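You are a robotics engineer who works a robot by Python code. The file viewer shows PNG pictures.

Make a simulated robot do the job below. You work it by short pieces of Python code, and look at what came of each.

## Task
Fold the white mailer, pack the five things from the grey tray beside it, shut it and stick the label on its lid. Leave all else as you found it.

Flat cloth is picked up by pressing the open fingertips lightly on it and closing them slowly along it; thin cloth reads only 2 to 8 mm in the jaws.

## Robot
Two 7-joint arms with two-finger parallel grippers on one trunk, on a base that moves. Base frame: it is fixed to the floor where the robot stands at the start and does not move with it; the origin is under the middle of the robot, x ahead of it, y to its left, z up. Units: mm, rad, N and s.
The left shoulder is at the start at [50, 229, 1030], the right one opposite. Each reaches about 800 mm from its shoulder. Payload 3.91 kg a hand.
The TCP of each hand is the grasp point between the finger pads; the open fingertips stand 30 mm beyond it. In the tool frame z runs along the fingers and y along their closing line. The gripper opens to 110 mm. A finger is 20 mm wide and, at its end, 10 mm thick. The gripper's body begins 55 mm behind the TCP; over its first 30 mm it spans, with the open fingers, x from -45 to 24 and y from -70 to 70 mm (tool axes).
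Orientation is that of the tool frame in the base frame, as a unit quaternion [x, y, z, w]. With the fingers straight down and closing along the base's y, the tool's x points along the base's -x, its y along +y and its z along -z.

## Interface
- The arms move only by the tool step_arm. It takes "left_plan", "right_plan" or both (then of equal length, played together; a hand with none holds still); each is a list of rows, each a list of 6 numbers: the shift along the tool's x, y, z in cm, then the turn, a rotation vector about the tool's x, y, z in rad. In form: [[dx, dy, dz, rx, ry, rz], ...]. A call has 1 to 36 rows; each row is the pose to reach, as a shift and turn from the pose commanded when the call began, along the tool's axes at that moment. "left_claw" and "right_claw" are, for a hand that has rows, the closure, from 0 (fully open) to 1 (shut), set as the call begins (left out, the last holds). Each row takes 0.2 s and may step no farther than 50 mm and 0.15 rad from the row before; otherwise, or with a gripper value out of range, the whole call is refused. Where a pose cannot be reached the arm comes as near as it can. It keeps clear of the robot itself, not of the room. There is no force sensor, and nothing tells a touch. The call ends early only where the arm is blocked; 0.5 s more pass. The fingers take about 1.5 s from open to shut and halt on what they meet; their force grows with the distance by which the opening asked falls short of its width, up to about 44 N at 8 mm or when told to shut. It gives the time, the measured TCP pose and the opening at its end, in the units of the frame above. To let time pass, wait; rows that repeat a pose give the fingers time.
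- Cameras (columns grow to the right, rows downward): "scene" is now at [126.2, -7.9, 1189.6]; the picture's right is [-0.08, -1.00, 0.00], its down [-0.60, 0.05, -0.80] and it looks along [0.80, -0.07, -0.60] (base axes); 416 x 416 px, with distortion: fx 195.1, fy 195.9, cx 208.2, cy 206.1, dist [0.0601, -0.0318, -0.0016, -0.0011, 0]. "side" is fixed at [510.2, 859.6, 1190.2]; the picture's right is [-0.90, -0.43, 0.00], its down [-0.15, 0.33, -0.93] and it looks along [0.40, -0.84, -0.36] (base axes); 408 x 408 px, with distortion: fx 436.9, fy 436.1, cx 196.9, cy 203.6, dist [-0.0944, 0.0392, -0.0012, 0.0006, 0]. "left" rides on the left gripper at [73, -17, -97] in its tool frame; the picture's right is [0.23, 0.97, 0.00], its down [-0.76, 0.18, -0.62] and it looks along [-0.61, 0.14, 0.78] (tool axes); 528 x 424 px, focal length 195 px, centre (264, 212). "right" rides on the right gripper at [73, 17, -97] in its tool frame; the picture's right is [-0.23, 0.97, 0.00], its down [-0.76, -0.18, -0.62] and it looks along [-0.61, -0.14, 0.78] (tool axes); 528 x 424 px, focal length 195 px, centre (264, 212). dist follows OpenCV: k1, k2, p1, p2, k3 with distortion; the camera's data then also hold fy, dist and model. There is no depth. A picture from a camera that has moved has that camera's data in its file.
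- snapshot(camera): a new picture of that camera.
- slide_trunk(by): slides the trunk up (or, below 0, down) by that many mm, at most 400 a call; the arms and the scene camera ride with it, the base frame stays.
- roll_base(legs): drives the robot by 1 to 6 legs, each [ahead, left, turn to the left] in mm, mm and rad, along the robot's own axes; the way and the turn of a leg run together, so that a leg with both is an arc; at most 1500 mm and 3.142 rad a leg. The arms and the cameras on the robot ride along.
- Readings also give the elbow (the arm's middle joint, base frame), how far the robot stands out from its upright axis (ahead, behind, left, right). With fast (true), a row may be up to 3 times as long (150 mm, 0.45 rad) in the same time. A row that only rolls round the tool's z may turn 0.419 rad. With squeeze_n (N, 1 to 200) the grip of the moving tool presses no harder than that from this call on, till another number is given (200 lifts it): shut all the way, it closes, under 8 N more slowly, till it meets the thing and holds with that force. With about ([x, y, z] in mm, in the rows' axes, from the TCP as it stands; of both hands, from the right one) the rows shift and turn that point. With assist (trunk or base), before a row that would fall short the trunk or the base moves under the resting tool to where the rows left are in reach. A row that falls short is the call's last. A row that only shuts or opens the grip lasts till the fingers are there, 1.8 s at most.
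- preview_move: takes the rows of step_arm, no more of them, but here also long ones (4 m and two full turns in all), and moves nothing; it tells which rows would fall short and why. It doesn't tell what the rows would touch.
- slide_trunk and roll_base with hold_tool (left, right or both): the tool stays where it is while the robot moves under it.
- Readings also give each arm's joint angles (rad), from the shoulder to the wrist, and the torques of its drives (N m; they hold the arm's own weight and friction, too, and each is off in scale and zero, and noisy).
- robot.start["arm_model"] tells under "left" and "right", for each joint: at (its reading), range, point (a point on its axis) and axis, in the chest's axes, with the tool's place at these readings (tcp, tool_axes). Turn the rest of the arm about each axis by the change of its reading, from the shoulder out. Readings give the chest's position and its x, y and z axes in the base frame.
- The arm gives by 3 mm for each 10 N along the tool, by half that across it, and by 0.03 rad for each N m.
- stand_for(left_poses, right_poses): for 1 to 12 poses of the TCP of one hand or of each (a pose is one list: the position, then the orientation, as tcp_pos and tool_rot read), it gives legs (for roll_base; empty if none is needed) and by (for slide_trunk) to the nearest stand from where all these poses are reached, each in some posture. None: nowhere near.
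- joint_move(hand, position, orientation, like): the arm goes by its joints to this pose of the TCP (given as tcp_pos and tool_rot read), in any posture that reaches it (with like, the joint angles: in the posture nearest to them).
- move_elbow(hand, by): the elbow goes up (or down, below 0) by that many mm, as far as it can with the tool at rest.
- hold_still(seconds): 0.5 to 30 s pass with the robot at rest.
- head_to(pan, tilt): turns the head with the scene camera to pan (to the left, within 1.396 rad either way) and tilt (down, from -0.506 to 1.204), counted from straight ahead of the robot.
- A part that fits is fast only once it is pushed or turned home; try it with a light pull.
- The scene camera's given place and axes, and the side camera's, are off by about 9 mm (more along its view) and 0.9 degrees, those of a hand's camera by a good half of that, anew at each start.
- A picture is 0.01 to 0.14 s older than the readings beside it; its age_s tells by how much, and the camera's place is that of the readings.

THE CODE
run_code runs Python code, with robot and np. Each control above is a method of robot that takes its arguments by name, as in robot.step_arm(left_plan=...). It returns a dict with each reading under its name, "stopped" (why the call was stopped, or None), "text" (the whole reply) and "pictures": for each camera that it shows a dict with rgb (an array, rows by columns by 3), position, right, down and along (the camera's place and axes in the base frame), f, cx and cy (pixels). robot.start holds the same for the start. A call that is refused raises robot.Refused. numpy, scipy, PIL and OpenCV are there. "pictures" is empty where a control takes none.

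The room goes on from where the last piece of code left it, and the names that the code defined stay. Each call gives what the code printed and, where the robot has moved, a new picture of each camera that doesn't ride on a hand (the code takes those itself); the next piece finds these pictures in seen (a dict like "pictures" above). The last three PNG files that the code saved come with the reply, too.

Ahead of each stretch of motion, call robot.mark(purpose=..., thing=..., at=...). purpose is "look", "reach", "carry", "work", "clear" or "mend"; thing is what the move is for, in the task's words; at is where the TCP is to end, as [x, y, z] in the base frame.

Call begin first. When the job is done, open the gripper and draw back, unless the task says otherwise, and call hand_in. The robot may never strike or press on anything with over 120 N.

Request:
begin()

```text
The code runs in /workdir/runs/start0.
time: 0.0
left_tcp_pos: [432.6, 248.2, 1003.4]
left_tool_rot: [0.001, 1.0, 0.0, 0.0]
left_width: 110.0
left_joint angles: [1.698, 0.88, -1.201, 1.766, 1.758, -2.011, 0.946]
left_joint torques: [9.44, -1.12, 8.32, -1.07, -0.02, -0.08, 0.02]
left_elbow: [259.3, 454.8, 1061.7]
right_tcp_pos: [396.6, -126.2, 1003.4]
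right_tool_rot: [0.0, 1.0, 0.0, 0.0]
right_width: 109.9
right_joint angles: [1.663, 0.585, -1.138, 1.859, -1.342, 2.007, -1.799]
right_joint torques: [11.39, -0.03, 5.63, -1.55, 0.03, -0.04, 0.03]
right_elbow: [316.7, -386.5, 1064.1]
trunk travel left (down, up): [-250.0, 253.0]
robot x, y, heading: [-0.8, -1.6, -0.0]
stands out: [481.0, 295.0, 526.0, 453.0]
chest position: [-0.4, -0.2, 1028.9]
chest axes: [[1.0, 0.0, 0.0], [0.0, 1.0, 0.0], [0.0, 0.0, 1.0]]
head pan, tilt: [-0.082, 0.644]
at 0 s; pictures: scene, side
```

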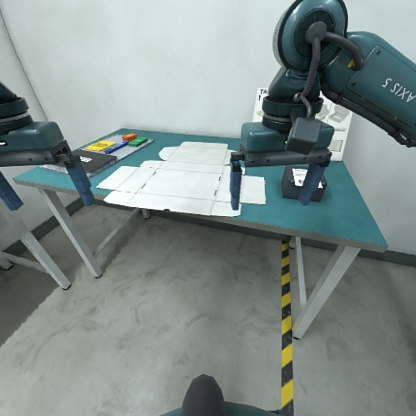

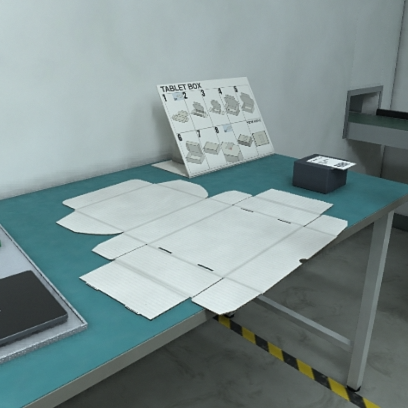

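```python
import numpy as np, cv2, json
from PIL import Image
print(robot.start.keys())
print(robot.start['text'])
print(json.dumps(robot.start['arm_model'], default=lambda o: o.tolist() if hasattr(o,'tolist') else str(o)))
P={}
for c in ['scene','side','left','right']:
    r=robot.snapshot(camera=c)
    P[c]=r['pictures'][c]
    print(c,{k:v for k,v in P[c].items() if k!='rgb'})
def up(img,s=3,name='a.png'):
    im=cv2.resize(img,None,fx=s,fy=s,interpolation=cv2.INTER_CUBIC)
    Image.fromarray(im).save(name)
up(P['scene']['rgb'],3,'scene.png');up(P['side']['rgb'],3,'side.png')
up(np.vstack([P['left']['rgb'],P['right']['rgb']]),2,'hands.png')
print([m for m in dir(robot) if not m.startswith('_')])
```

```text
dict_keys(['stopped', 'text', 'time', 'left_tcp_pos', 'left_tool_rot', 'left_width', 'left_joint angles', 'left_joint torques', 'left_elbow', 'right_tcp_pos', 'right_tool_rot', 'right_width', 'right_joint angles', 'right_joint torques', 'right_elbow', 'trunk travel left (down, up)', 'robot x, y, heading', 'stands out', 'chest position', 'chest axes', 'head pan, tilt', 'pictures', 'arm_model'])
time: 0.0
left_tcp_pos: [432.6, 248.2, 1003.4]
left_tool_rot: [0.001, 1.0, 0.0, 0.0]
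left_width: 110.0
left_joint angles: [1.698, 0.88, -1.201, 1.766, 1.758, -2.011, 0.946]
left_joint torques: [9.44, -1.12, 8.32, -1.07, -0.02, -0.08, 0.02]
left_elbow: [259.3, 454.8, 1061.7]
right_tcp_pos: [396.6, -126.2, 1003.4]
right_tool_rot: [0.0, 1.0, 0.0, 0.0]
right_width: 109.9
right_joint angles: [1.663, 0.585, -1.138, 1.859, -1.342, 2.007, -1.799]
right_joint torques: [11.39, -0.03, 5.63, -1.55, 0.03, -0.04, 0.03]
right_elbow: [316.7, -386.5, 1064.1]
trunk travel left (down, up): [-250.0, 253.0]
robot x, y, heading: [-0.8, -1.6, -0.0]
stands out: [481.0, 295.0, 526.0, 453.0]
chest position: [-0.4, -0.2, 1028.9]
chest axes: [[1.0, 0.0, 0.0], [0.0, 1.0, 0.0], [0.0, 0.0, 1.0]]
head pan, tilt: [-0.082, 0.644]
{"left": {"at": [1.69838, 0.87912, -1.20131, 1.76662, 1.75685, -2.0101, 0.94527], "range": [[-1.15192, 2.96706], [-0.40143, 2.56563], [-2.56563, 2.56563], [0.03491, 2.51327], [-2.86234, 2.86234], [-2.00713, 2.00713], [-3.00197, 3.00197]], "point": [[50.0, 164.6, 0.0], [50.0, 229.0, 0.0], [108.8, 300.6, 7.5], [259.4, 455.9, 34.1], [325.4, 398.3, 78.3], [433.6, 248.7, 165.0], [433.6, 248.7, 110.0]], "axis": [[0.0, -1.0, 0.0], [-0.1272, 0.0, 0.9919], [-0.6326, -0.7702, -0.0811], [0.3945, -0.2304, -0.8895], [-0.5307, 0.7332, -0.4252], [-0.8102, -0.5862, 0.0004], [0.0003, 0.0002, 1.0]], "slides": [false, false, false, false, false, false, false], "tcp": [433.6, 248.7, -25.0], "tool_axes": [[-1.0, -0.0008, 0.0003], [-0.0008, 1.0, -0.0002], [-0.0003, -0.0002, -1.0]]}, "right": {"at": [1.6626, 0.58486, -1.13761, 1.8586, -1.34251, 2.00765, -1.79978], "range": [[-1.15192, 2.96706], [-0.40143, 2.56563], [-2.56563, 2.56563], [0.03491, 2.51327], [-2.86234, 2.86234], [-2.00713, 2.00713], [-3.00197, 3.00197]], "point": [[50.0, -164.6, 0.0], [50.0, -229.0, 0.0], [127.2, -280.3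, 7.1], [316.6, -385.0, 33.0], [354.9, -306.6, 77.7], [396.9, -126.6, 164.0], [396.9, -126.6, 109.0]], "axis": [[0.0, -1.0, 0.0], [0.0918, 0.0, -0.9958], [0.8303, -0.5521, 0.0765], [-0.314, -0.35, 0.8825], [0.2058, 0.8824, 0.4232], [-0.9739, 0.2271, 0.0], [0.0, 0.0001, -1.0]], "slides": [false, false, false, false, false, false, false], "tcp": [396.9, -126.6, -26.0], "tool_axes": [[-1.0, 0.0002, 0.0], [0.0002, 1.0, 0.0001], [0.0, 0.0001, -1.0]]}}
scene {'position': array([ 126.2,   -7.9, 1189.6]), 'right': array([-0.0815, -0.9967,  0.    ]), 'down': array([-0.5982,  0.0489, -0.7998]), 'along': array([ 0.7972, -0.0652, -0.6002]), 'f': 195.1, 'cx': 208.2, 'cy': 206.1, 'fy': 195.9, 'dist': array([ 0.0601, -0.0318, -0.0016, -0.0011,  0.    ]), 'model': 'radial', 'age_s': 0.084}
side {'position': array([ 510.2,  859.6, 1190.2]), 'right': array([-0.9036, -0.4283,  0.    ]), 'down': array([-0.1545,  0.3259, -0.9327]), 'along': array([ 0.3995, -0.8428, -0.3607]), 'f': 436.9, 'cx': 196.9, 'cy': 203.6, 'fy': 436.1, 'dist': array([-0.0944,  0.0392, -0.0012,  0.0006,  0.    ]), 'model': 'radial', 'age_s': 0.079}
left {'position': array([ 361.8,  230.3, 1103.5]), 'right': array([-2.289e-01,  9.735e-01, -1.000e-04]), 'down': array([0.7612, 0.179 , 0.6233]), 'along': array([ 0.6067,  0.1425, -0.782 ]), 'f': 195.1, 'cx': 264.0, 'cy': 212.0, 'age_s': 0.083}
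right {'position': array([ 324.1, -108.4, 1101. ]), 'right': array([2.280e-01, 9.737e-01, 5.000e-04]), 'down': array([ 0.7614, -0.1786,  0.6233]), 'along': array([ 0.607 , -0.1418, -0.782 ]), 'f': 195.1, 'cx': 264.0, 'cy': 212.0, 'age_s': 0.073}
['Refused', 'start']
at 0 s; pictures: scene.png, side.png, hands.png
```

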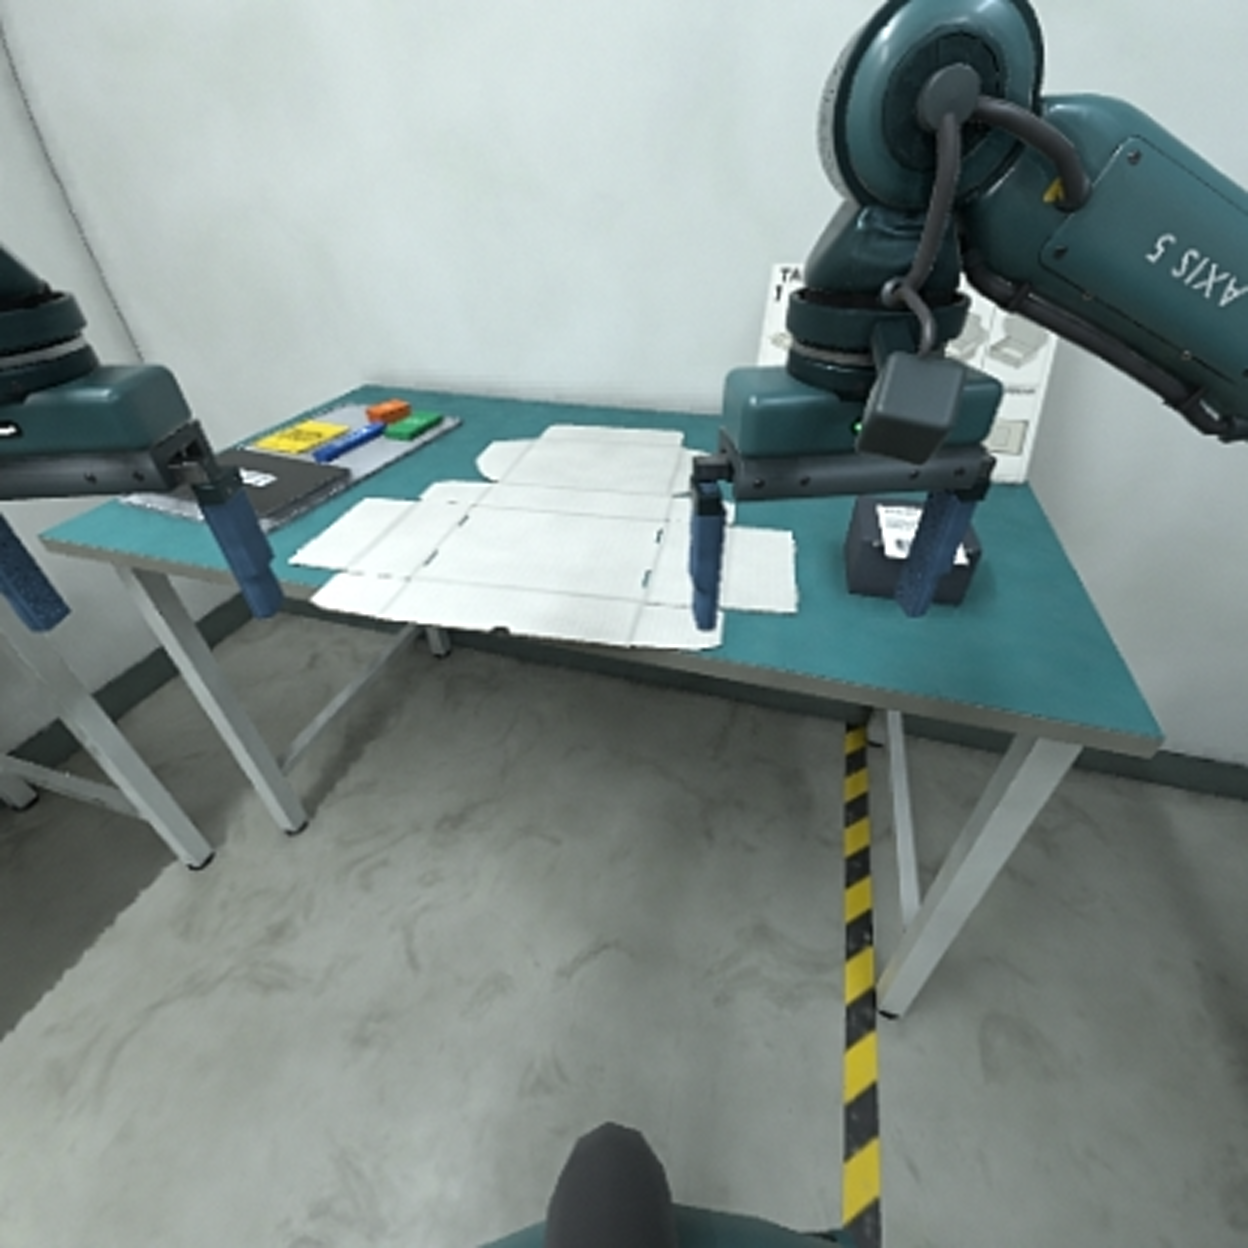

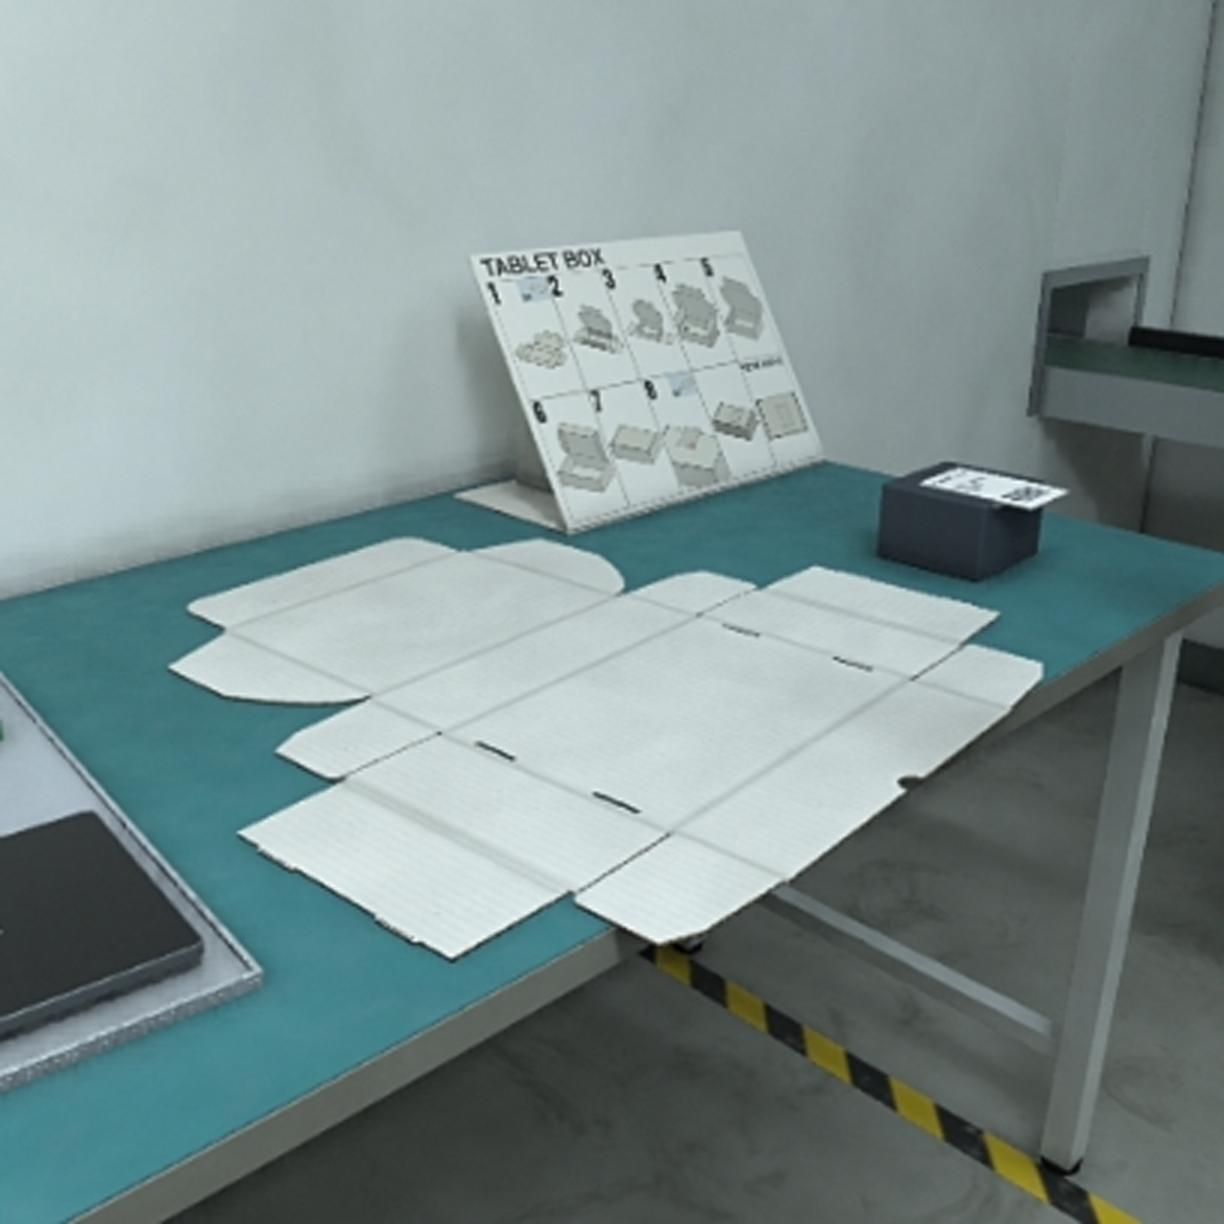

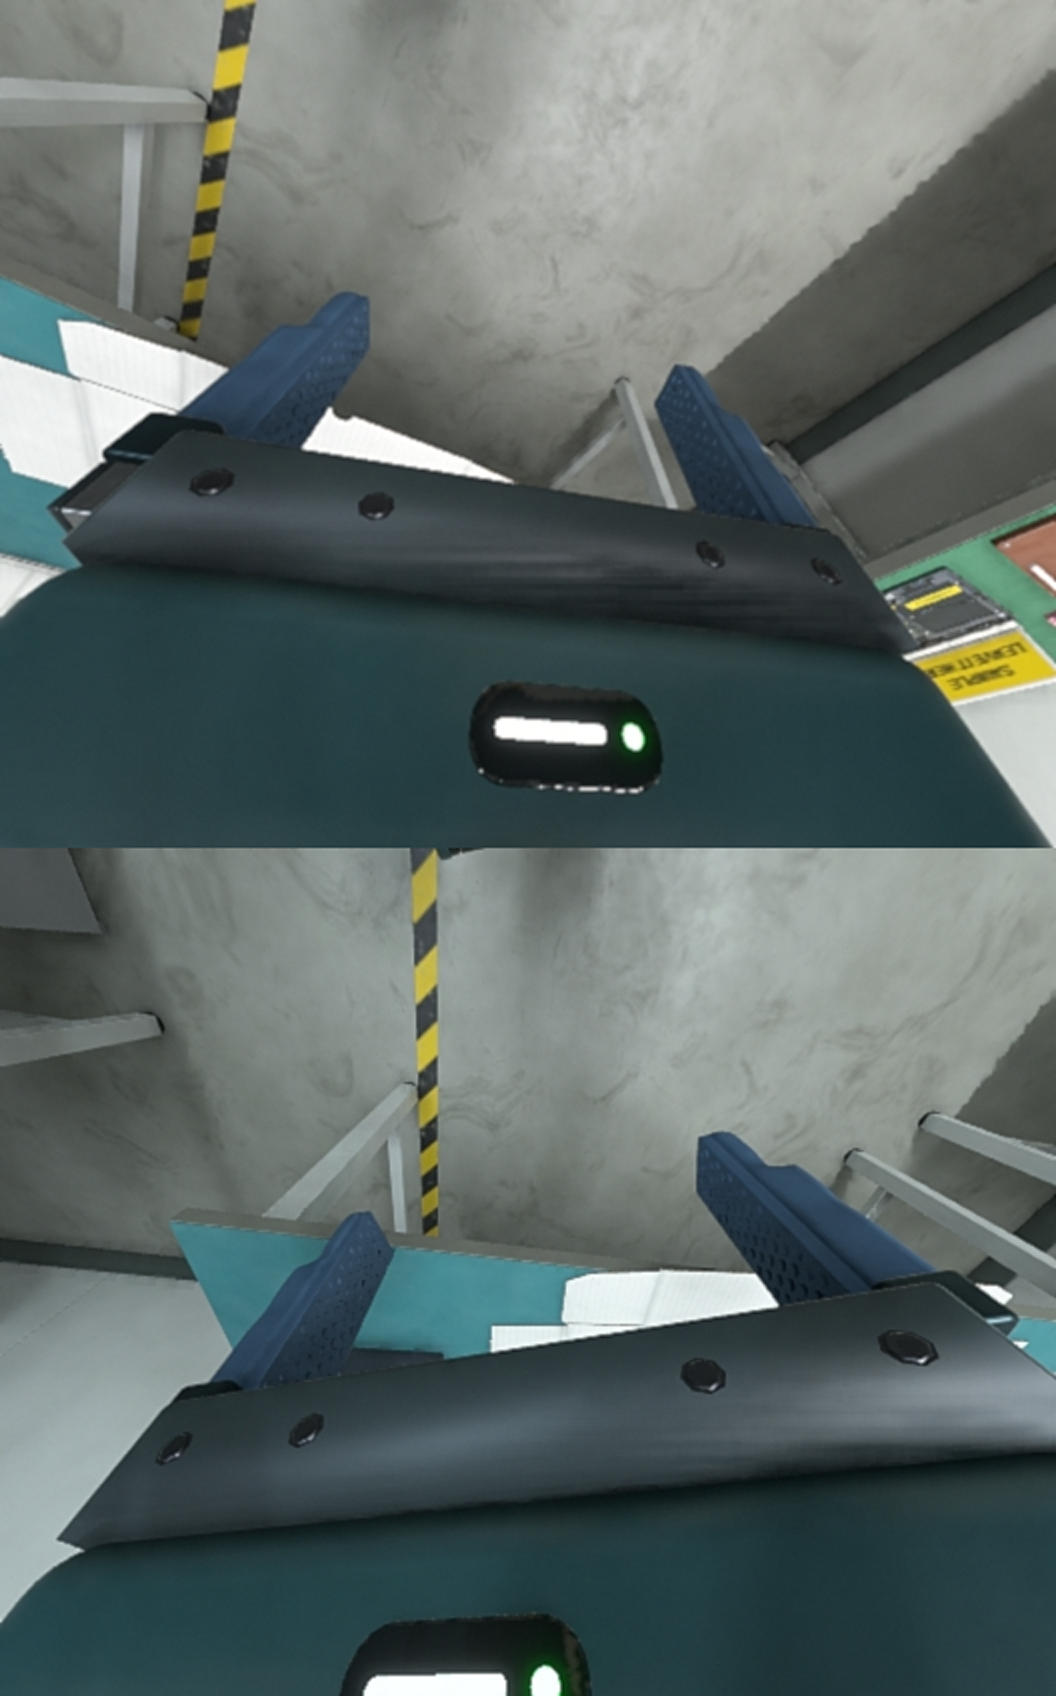

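```python
from scipy.spatial.transform import Rotation as Rot
from scipy.optimize import least_squares
def Kof(p): return np.array([[p['f'],0,p['cx']],[0,p.get('fy',p['f']),p['cy']],[0,0,1.]])
def Dof(p): return np.array(p.get('dist',np.zeros(5)),float)
def Rof(p):
    R=np.array([p['right'],p['down'],p['along']],float)
    u,s,vt=np.linalg.svd(R); return u@vt
def proj(p,X):
    X=np.atleast_2d(np.array(X,float))
    c=(X-p['position'])@Rof(p).T
    x=c[:,0]/c[:,2];y=c[:,1]/c[:,2]
    k1,k2,p1,p2,k3=Dof(p); r2=x*x+y*y
    d=1+k1*r2+k2*r2**2+k3*r2**3
    xd=x*d+2*p1*x*y+p2*(r2+2*x*x); yd=y*d+p1*(r2+2*y*y)+2*p2*x*y
    K=Kof(p)
    out=np.stack([K[0,0]*xd+K[0,2],K[1,1]*yd+K[1,2]],1)
    out[(c[:,2]<=0)]=-1e4
    if np.any(Dof(p)!=0): out[r2>3.0]=-1e4
    return out
def ray(p,uv):
    uv=np.array(uv,float).reshape(-1,1,2)
    n=cv2.undistortPointsIter(uv,Kof(p),Dof(p),None,None,(cv2.TERM_CRITERIA_COUNT|cv2.TERM_CRITERIA_EPS,50,1e-9)).reshape(-1,2)
    d=np.c_[n,np.ones(len(n))]@Rof(p)
    return d/np.linalg.norm(d,axis=1)[:,None]
def onz(p,uv,z):
    d=ray(p,uv); t=(z-p['position'][2])/d[:,2]
    return p['position']+d*t[:,None]
def tri(obs):
    A=np.zeros((3,3));b=np.zeros(3)
    for p,uv in obs:
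        d=ray(p,uv)[0];M=np.eye(3)-np.outer(d,d);A+=M;b+=M@p['position']
    X=np.linalg.solve(A,b)
    return X,[float(np.linalg.norm(np.cross(X-p['position'],ray(p,uv)[0]))) for p,uv in obs]
def avg(c,n=8):
    ims=[robot.snapshot(camera=c)['pictures'][c] for i in range(n)]
    p=dict(ims[-1]); p['rgb']=np.mean([i['rgb'].astype(float) for i in ims],0).round().astype(np.uint8); return p
def crop(p,x0,y0,x1,y1,s,name,grid=0):
    img=p['rgb'] if isinstance(p,dict) else p
    im=cv2.resize(img[y0:y1,x0:x1],None,fx=s,fy=s,interpolation=cv2.INTER_CUBIC).copy()
    if grid:
        for x in range((x0//grid+1)*grid,x1,grid):
            X=int((x-x0+.5)*s); cv2.line(im,(X,0),(X,8),(255,0,0),1); cv2.putText(im,str(x),(X-12,20),0,0.4,(255,0,0),1)
        for y in range((y0//grid+1)*grid,y1,grid):
            Y=int((y-y0+.5)*s); cv2.line(im,(0,Y),(8,Y),(255,0,0),1); cv2.putText(im,str(y),(10,Y+4),0,0.4,(255,0,0),1)
    if name: Image.fromarray(im).save(name)
    return im
S0=avg('scene',10); D0=avg('side',10)
print(robot.snapshot(camera='side')['time'] if 'time' in robot.snapshot(camera='side') else None)
crop(D0,150,70,285,185,9,'card.png')
crop(S0,85,130,275,225,7,'s.png',10)
pairs={'fl_ear':((313/3,600/3),(657/3,942/3)),'notch':((500/3,630/3),(910/3,780/3)),'sl1':((432/3,557/3),(617/3,802/3)),'sl2':((464/3,521/3),(495/3,750/3)),'sl3':((647/3,578/3),(853/3,663/3)),'sl4':((659/3,535/3),(741/3,630/3)),'Lf':((290/3,562/3),(452/3,958/3)),'Lb':((365/3,498/3),(237/3,833/3)),'Rf':((797/3,611/3),(999/3,612/3)),'Rb':((794/3,531/3),(815/3,567/3))}
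for k,(a,b) in pairs.items():
    print(k,tri([(S0,np.array(a)-.33),(D0,np.array(b)-.33)]))
```

```text
None
fl_ear (array([731.28263959, 316.99687689, 779.5090097 ]), [4.656025164169429, 4.656025164169493])
notch (array([647.49348458,  90.4897777 , 785.22937449]), [4.643877695054373, 4.643877695054202])
sl1 (array([811.09255476, 192.85881697, 784.022028  ]), [6.128586788351573, 6.128586788351379])
sl2 (array([914.20212561, 164.97453042, 783.71735211]), [4.510307490533459, 4.510307490533497])
sl3 (array([732.08912673, -82.829717  , 787.54367913]), [6.784958765165763, 6.784958765165898])
sl4 (array([ 835.06878339, -110.8663204 ,  788.84577244]), [7.776573021549132, 7.776573021548901])
Lf (array([822.95979125, 375.2077777 , 778.77395302]), [4.688829532959463, 4.688829532959433])
Lb (array([1004.249957  ,  327.27444757,  781.83630765]), [4.782585433431295, 4.782585433431102])
Rf (array([ 645.29923587, -244.61080452,  789.21005429]), [7.623911050647048, 7.62391105064698])
Rb (array([ 826.21005748, -297.71073968,  789.00611866]), [9.484330222423607, 9.48433022242377])
at 0 s; pictures: card.png, s.png
```

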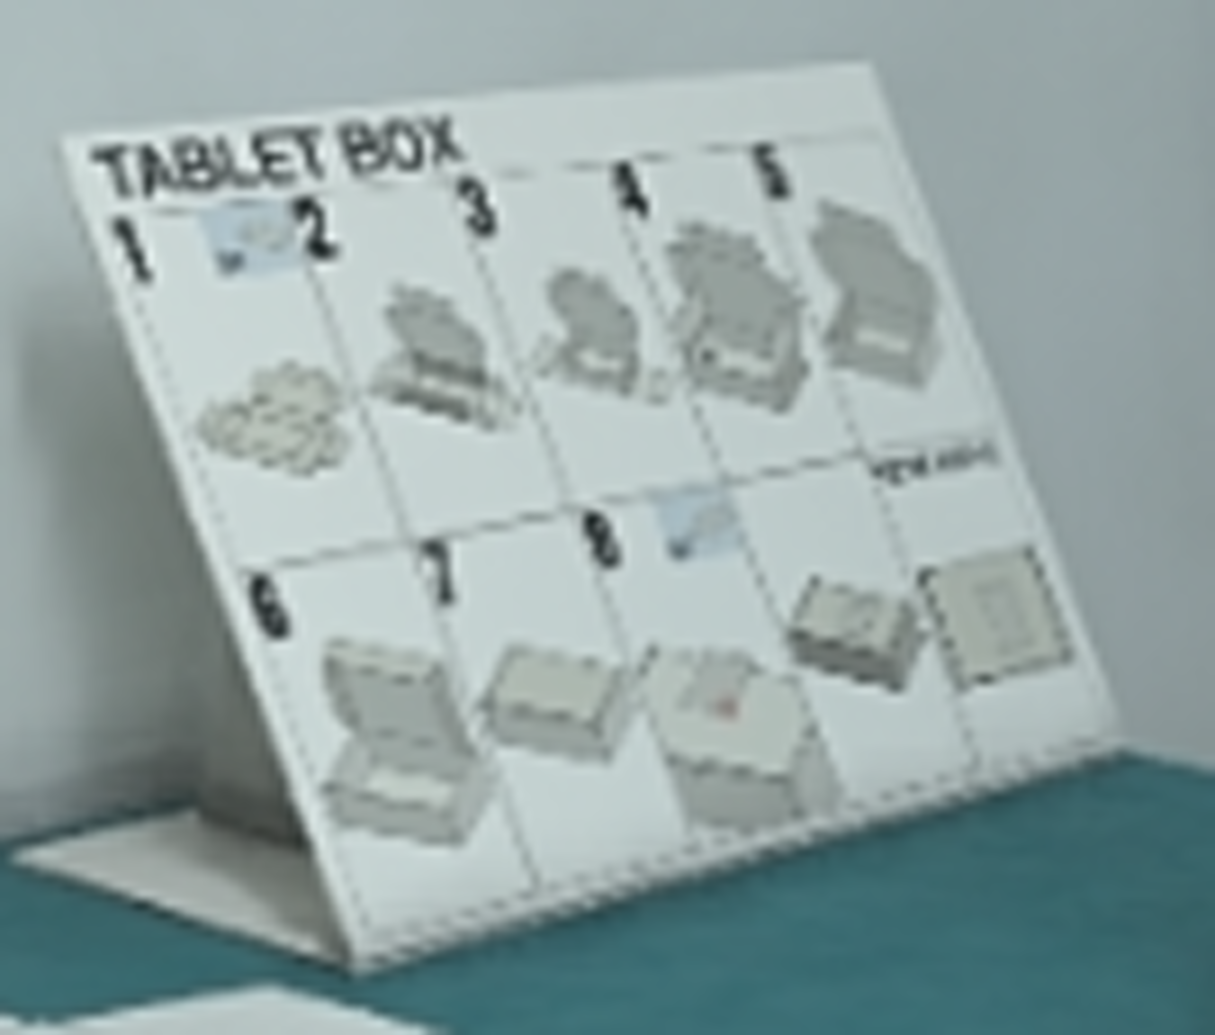

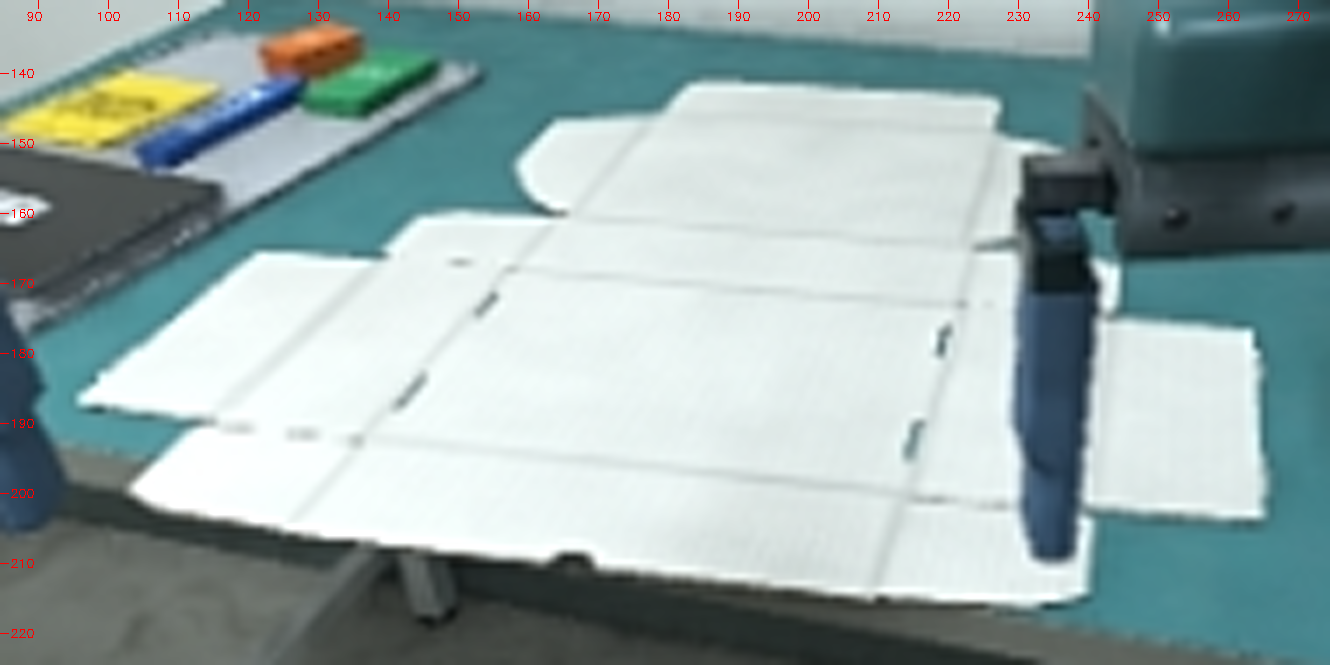

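```python
def ortho(p,z,x0,x1,y0,y1,s=1.0,O=(0,0),th=0.0,name=None,grid=50,interp=cv2.INTER_CUBIC):
    # picture up = +x(local), left = +y(local)
    H=int((x1-x0)*s);W=int((y1-y0)*s)
    xs=x1-(np.arange(H)+.5)/s; ys=y1-(np.arange(W)+.5)/s
    Xl,Yl=np.meshgrid(xs,ys,indexing='ij')
    c,sn=np.cos(th),np.sin(th)
    X=O[0]+c*Xl-sn*Yl;Y=O[1]+sn*Xl+c*Yl
    uv=proj(p,np.stack([X.ravel(),Y.ravel(),np.full(X.size,z)],1)).astype(np.float32).reshape(H,W,2)
    im=cv2.remap(p['rgb'],uv[...,0],uv[...,1],interp)
    if grid:
        for x in np.arange(np.ceil(x0/grid)*grid,x1,grid):
            r=int((x1-x)*s); cv2.line(im,(0,r),(10,r),(255,0,0),1); cv2.putText(im,str(int(x)),(12,r+4),0,0.4,(255,0,0),1)
            for y in np.arange(np.ceil(y0/grid)*grid,y1,grid):
                cv2.circle(im,(int((y1-y)*s),r),1,(255,0,0),-1)
        for y in np.arange(np.ceil(y0/grid)*grid,y1,grid):
            cc=int((y1-y)*s); cv2.line(im,(cc,0),(cc,10),(255,0,0),1); cv2.putText(im,str(int(y)),(cc-12,22),0,0.4,(255,0,0),1)
    if name: Image.fromarray(im).save(name)
    return im
th0=np.arctan2(-28,103); O0=(823,41)
a=ortho(D0,785,-250,550,-700,750,1.0,O0,th0,'o1.png')
b=ortho(S0,785,-250,550,-700,850,1.0,O0,th0,'o2.png')
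def enh(im,lo=170,hi=255): return np.clip((im.astype(float)-lo)*255/(hi-lo),0,255).astype(np.uint8)
D1=dict(D0);D1['rgb']=enh(D0['rgb'],120,220)
c=ortho(D1,785,-220,460,-360,360,1.8,O0,th0,'o3.png')
```

```text
at 0 s; pictures: o1.png, o2.png, o3.png
```

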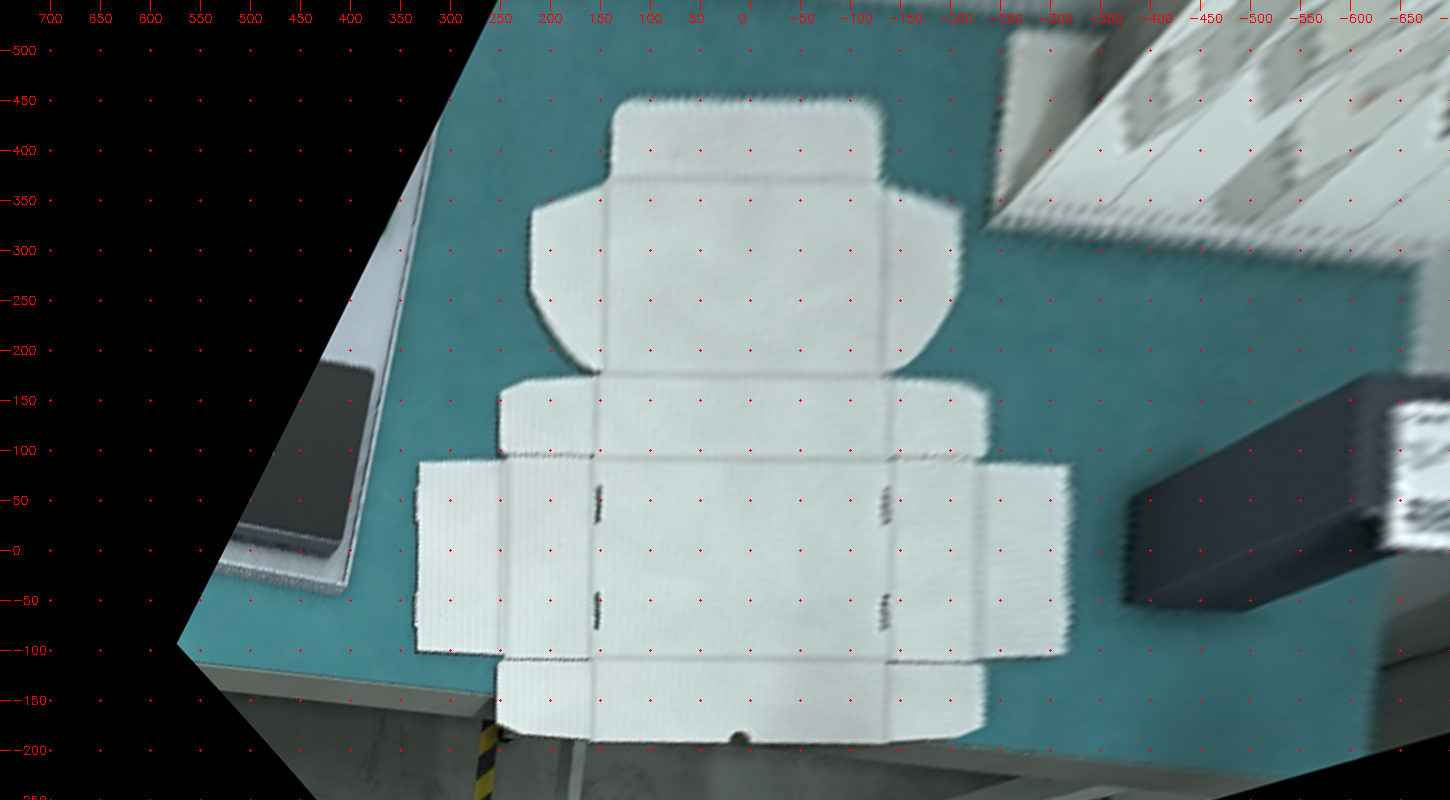

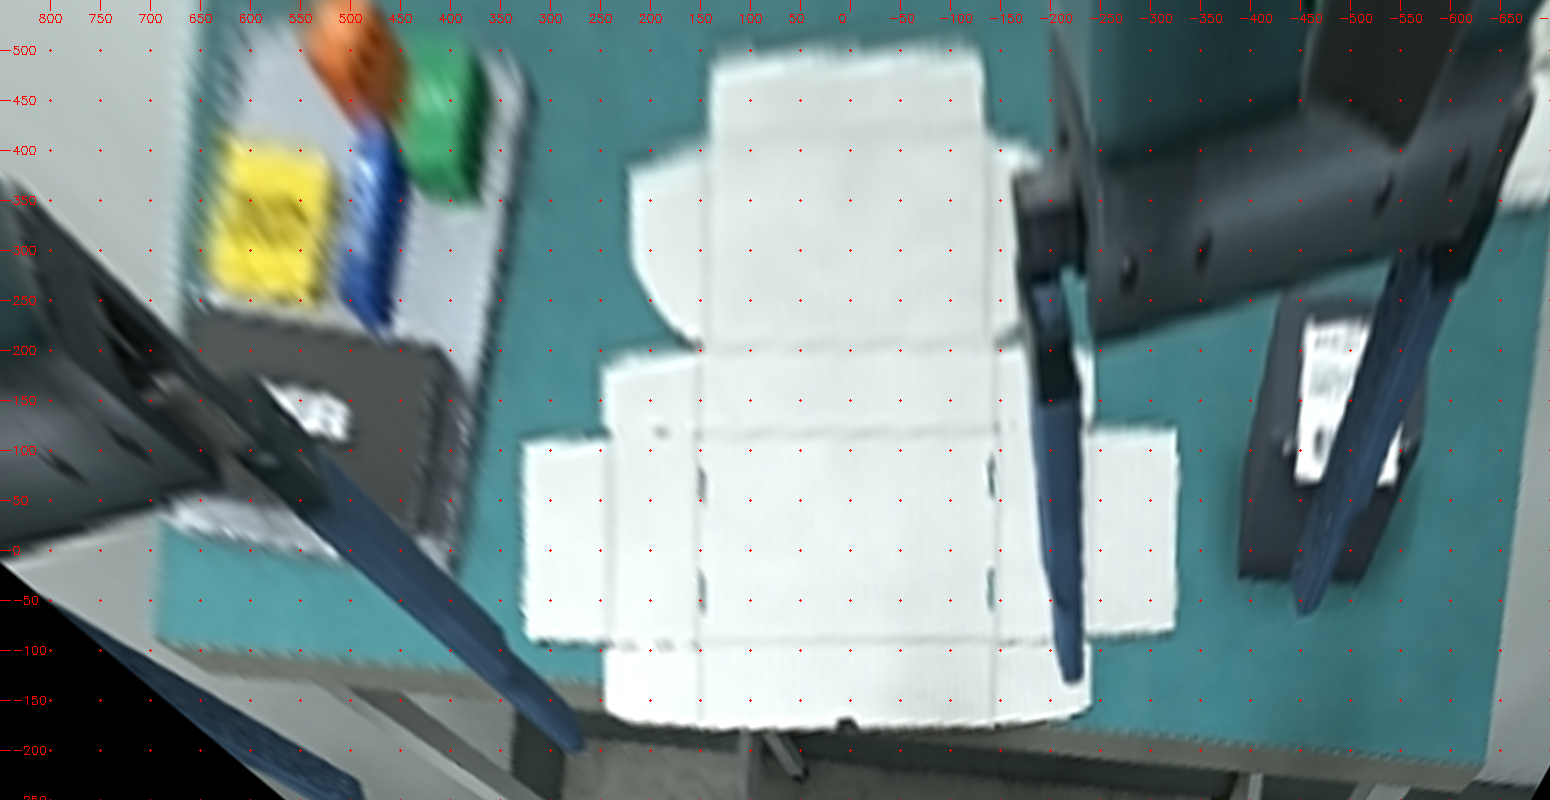

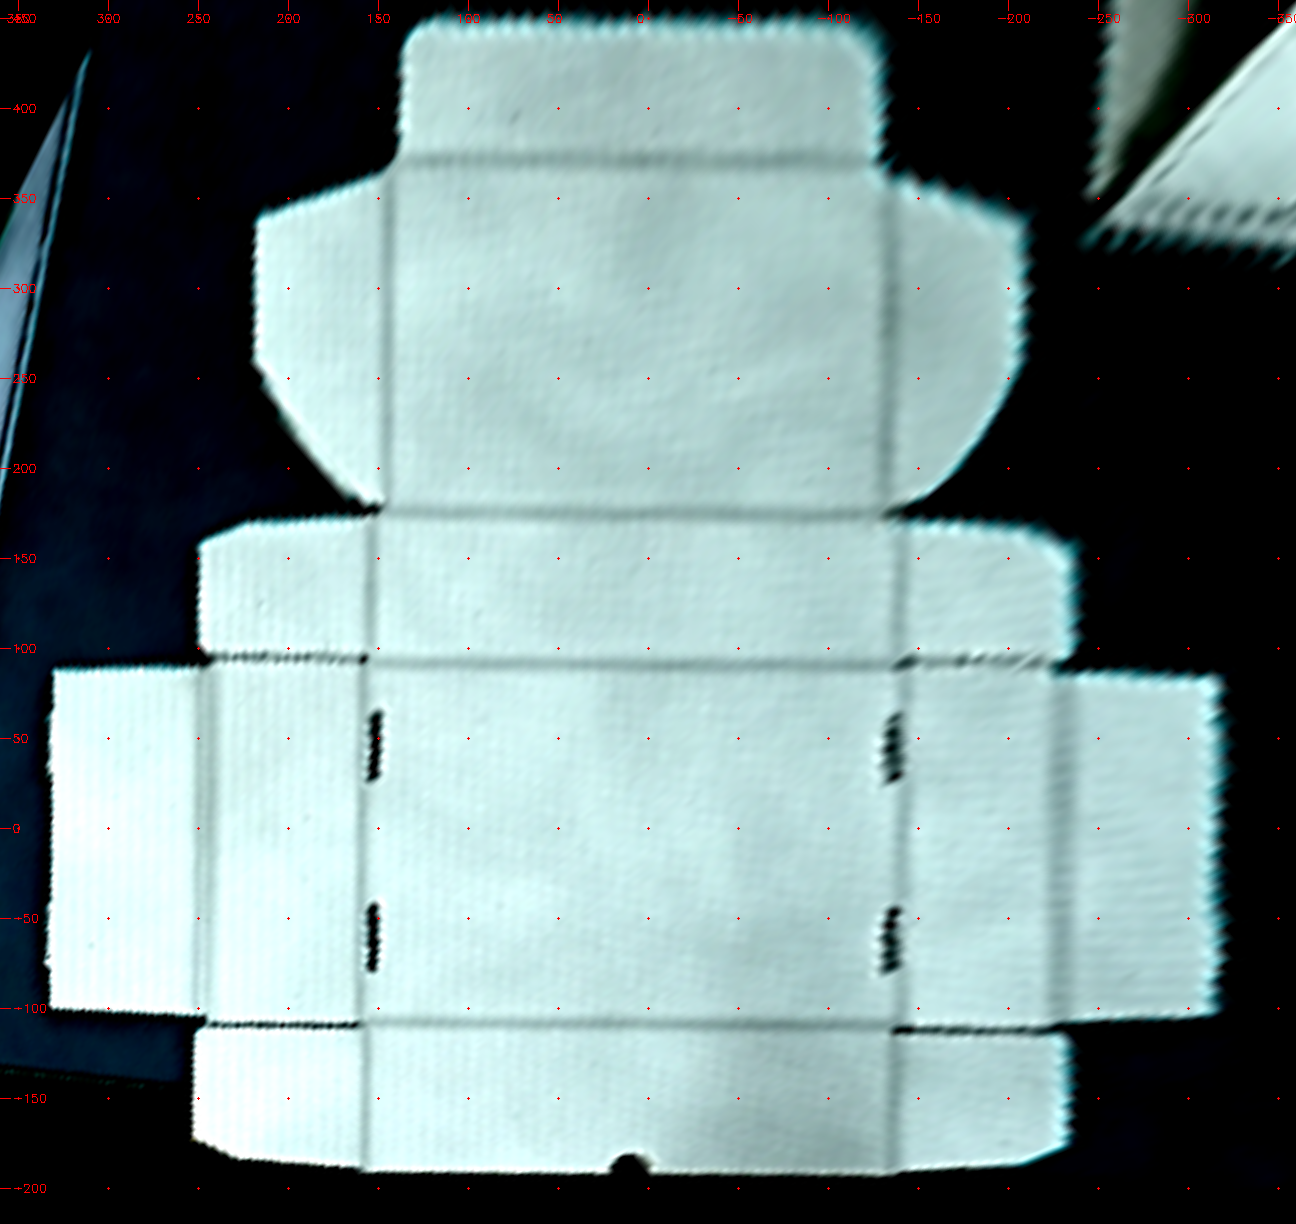

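```python
AM=robot.start['arm_model']
def rodr(a,t):
    x,y,z=a;K=np.array([[0,-z,y],[z,0,-x],[-y,x,0]]);return np.eye(3)+np.sin(t)*K+(1-np.cos(t))*K@K
ARM={}
for h in ['left','right']:
    m=AM[h]; ax=np.array(m['axis'],float); ax/=np.linalg.norm(ax,axis=1)[:,None]
    ARM[h]=dict(at=np.array(m['at']),rng=np.array(m['range']),pt=np.array(m['point'],float),ax=ax,tcp=np.array(m['tcp'],float),R=np.array(m['tool_axes'],float).T)
def fk(h,q,full=False):
    m=ARM[h];R=np.eye(3);t=np.zeros(3);pts=[];axs=[]
    for i in range(7):
        pts.append(R@m['pt'][i]+t);axs.append(R@m['ax'][i])
        Ri=rodr(m['ax'][i],q[i]-m['at'][i]);ti=m['pt'][i]-Ri@m['pt'][i]
        t=R@ti+t;R=R@Ri
    p=R@m['tcp']+t;Rt=R@m['R']
    return (p,Rt,np.array(pts),np.array(axs)) if full else (p,Rt)
def ik(h,p,R,q0,marg=0.04,it=80):
    m=ARM[h];q=np.array(q0,float);lo=m['rng'][:,0]+marg;hi=m['rng'][:,1]-marg;mid=(lo+hi)/2
    q=np.clip(q,lo,hi)
    for k in range(it):
        pp,RR,pts,axs=fk(h,q,True)
        e=np.r_[(p-pp)/300,Rot.from_matrix(R@RR.T).as_rotvec()]
        if np.linalg.norm(e)<1e-3: break
        J=np.vstack([np.cross(axs,pp-pts).T/300,axs.T])
        act=np.ones(7)
        for _ in range(3):
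            Ja=J*act
            dq=Ja.T@np.linalg.solve(Ja@Ja.T+0.002*np.eye(6),e)
            bad=((q<=lo+1e-6)&(dq<0))|((q>=hi-1e-6)&(dq>0))
            if not bad.any():break
            act[bad]=0
        n=np.abs(dq).max()
        if n>0.3:dq*=0.3/n
        q=np.clip(q+dq,lo,hi)
    return q,np.linalg.norm(e)
for h in ARM:
    p,R,pts,axs=fk(h,np.zeros(7),True);print(h,p.round(),R.round(2));print(pts.round());print(axs.round(2))
def toolR(z,y):
    z=np.array(z,float);z/=np.linalg.norm(z);y=np.array(y,float);y=y-z*(y@z);y/=np.linalg.norm(y)
    return np.stack([np.cross(y,z),y,z],1)
# reach map for a vertical tool with tip on the table
for tz in [0,100,180,250]:
    print('trunk',tz)
    for y in [330,150,0,-100]:
        s=''
        for x in range(150,800,50):
            q,e=ik('left',np.array([x,y,815-1029-tz]),toolR([0,0,-1],[0,1,0]),ARM['left']['at'])
            s+=' %d'%x if e<2e-3 else '  . '
        print(y,s)
```

```text
left [  50.  229. -800.] [[-1.  0. -0.]
 [ 0.  1. -0.]
 [ 0. -0. -1.]]
[[  50.  165.    0.]
 [  50.  229.    0.]
 [  50.  229.  -93.]
 [  70.  229. -310.]
 [  50.  229. -406.]
 [  50.  229. -610.]
 [  50.  229. -665.]]
[[ 0. -1.  0.]
 [ 1.  0. -0.]
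 [ 0. -0.  1.]
 [ 0. -1. -0.]
 [ 0.  0.  1.]
 [ 0. -1.  0.]
 [ 0.  0.  1.]]
right [  50. -229. -800.] [[-1.  0.  0.]
 [ 0.  1. -0.]
 [-0. -0. -1.]]
[[  50. -165.    0.]
 [  50. -229.    0.]
 [  50. -229.  -93.]
 [  70. -229. -310.]
 [  50. -229. -406.]
 [  50. -229. -610.]
 [  50. -229. -665.]]
[[ 0. -1.  0.]
 [-1.  0. -0.]
 [ 0.  0. -1.]
 [ 0. -1. -0.]
 [ 0.  0. -1.]
 [ 0. -1.  0.]
 [ 0. -0. -1.]]
trunk 0
330   .   .   .  300 350 400 450 500 550 600 650  .   . 
150   .   .   .  300 350 400 450 500 550 600 650  .   . 
0  150 200 250 300 350 400 450 500 550 600  .   .   . 
-100  150 200 250 300 350 400 450 500 550  .   .   .   . 
trunk 100
330   .   .  250 300 350 400 450 500 550 600  .   .   . 
150   .   .  250 300 350 400 450 500 550 600  .   .   . 
0  150 200 250 300 350 400 450 500 550 600  .   .   . 
-100  150 200 250 300 350 400 450 500  .   .   .   .   . 
trunk 180
330  150 200 250 300 350 400 450 500 550 600  .   .   . 
150  150 200 250 300 350 400 450 500 550 600  .   .   . 
0  150 200 250 300 350 400 450 500 550  .   .   .   . 
-100  150 200 250 300 350 400 450 500  .   .   .   .   . 
trunk 250
330  150 200 250 300 350 400 450 500 550  .   .   .   . 
150  150 200 250 300 350 400 450 500 550  .   .   .   . 
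0  150 200 250 300 350 400 450 500  .   .   .   .   . 
-100  150 200 250 300 350 400 450  .   .   .   .   .   .
at 0 s; pictures: none, as the robot has not moved
```

```python
ST=dict(robot.start)
def upd(r):
    for k,v in r.items():
        if k not in('pictures',): ST[k]=v
    return r
def leg_to(x,y,hd):
    X,Y,H=ST['robot x, y, heading']
    H=HEAD if 'HEAD' in globals() else H
    d=np.array([x-X,y-Y]);c,s=np.cos(H),np.sin(H);d=np.array([c*d[0]+s*d[1],-s*d[0]+c*d[1]]);t=hd-H
    if abs(t)>1e-6:
        V=np.array([[np.sin(t)/t,-(1-np.cos(t))/t],[(1-np.cos(t))/t,np.sin(t)/t]]);d=np.linalg.solve(V,d)
    return [float(d[0]),float(d[1]),float(t)]
hd=np.radians(-21.3)
robot.mark(purpose='reach',thing='white mailer',at=[820,50,900])
r=upd(robot.slide_trunk(by=100))
L=leg_to(818-520*np.cos(hd),52-520*np.sin(hd),hd);print(L)
r=upd(robot.roll_base(legs=[L]))
r=upd(robot.head_to(pan=0.0,tilt=0.85))
print(r['text'])
S1=avg('scene',10);D1=avg('side',10);HL1=avg('left',4);HR1=avg('right',4)
up(S1['rgb'],3,'scene.png');up(D1['rgb'],2,'side.png');up(np.vstack([HL1['rgb'],HR1['rgb']]),2,'hands.png')
```

```text
[285.3877831837179, 301.8341561897669, -0.3717551306747922]
time: 6.4
left_tcp_pos: [829.2, 311.0, 1105.5]
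left_tool_rot: [0.188, 0.982, 0.0, -0.001]
left_width: 110.0
left_joint angles: [1.691, 0.878, -1.196, 1.768, 1.752, -2.012, 0.946]
left_joint torques: [9.72, -0.99, 8.43, -0.95, 0.01, -0.14, 0.03]
left_elbow: [741.7, 568.4, 1163.0]
right_tcp_pos: [655.9, -22.9, 1103.4]
right_tool_rot: [0.188, 0.982, 0.0, 0.0]
right_width: 109.9
right_joint angles: [1.662, 0.586, -1.14, 1.861, -1.344, 2.005, -1.799]
right_joint torques: [11.5, -0.12, 5.57, -1.5, 0.02, -0.02, 0.02]
right_elbow: [486.8, -234.5, 1162.0]
trunk travel left (down, up): [-351.0, 152.0]
robot x, y, heading: [332.5, 240.4, -0.379]
stands out: [481.0, 295.0, 526.0, 453.0]
chest position: [334.2, 240.7, 1130.3]
chest axes: [[0.9293, -0.3694, 0.0], [0.3694, 0.9293, 0.0], [0.0, 0.0, 1.0]]
head pan, tilt: [0.0, 0.85]
at 6 s; pictures: scene, side, scene.png, side.png, hands.png
```

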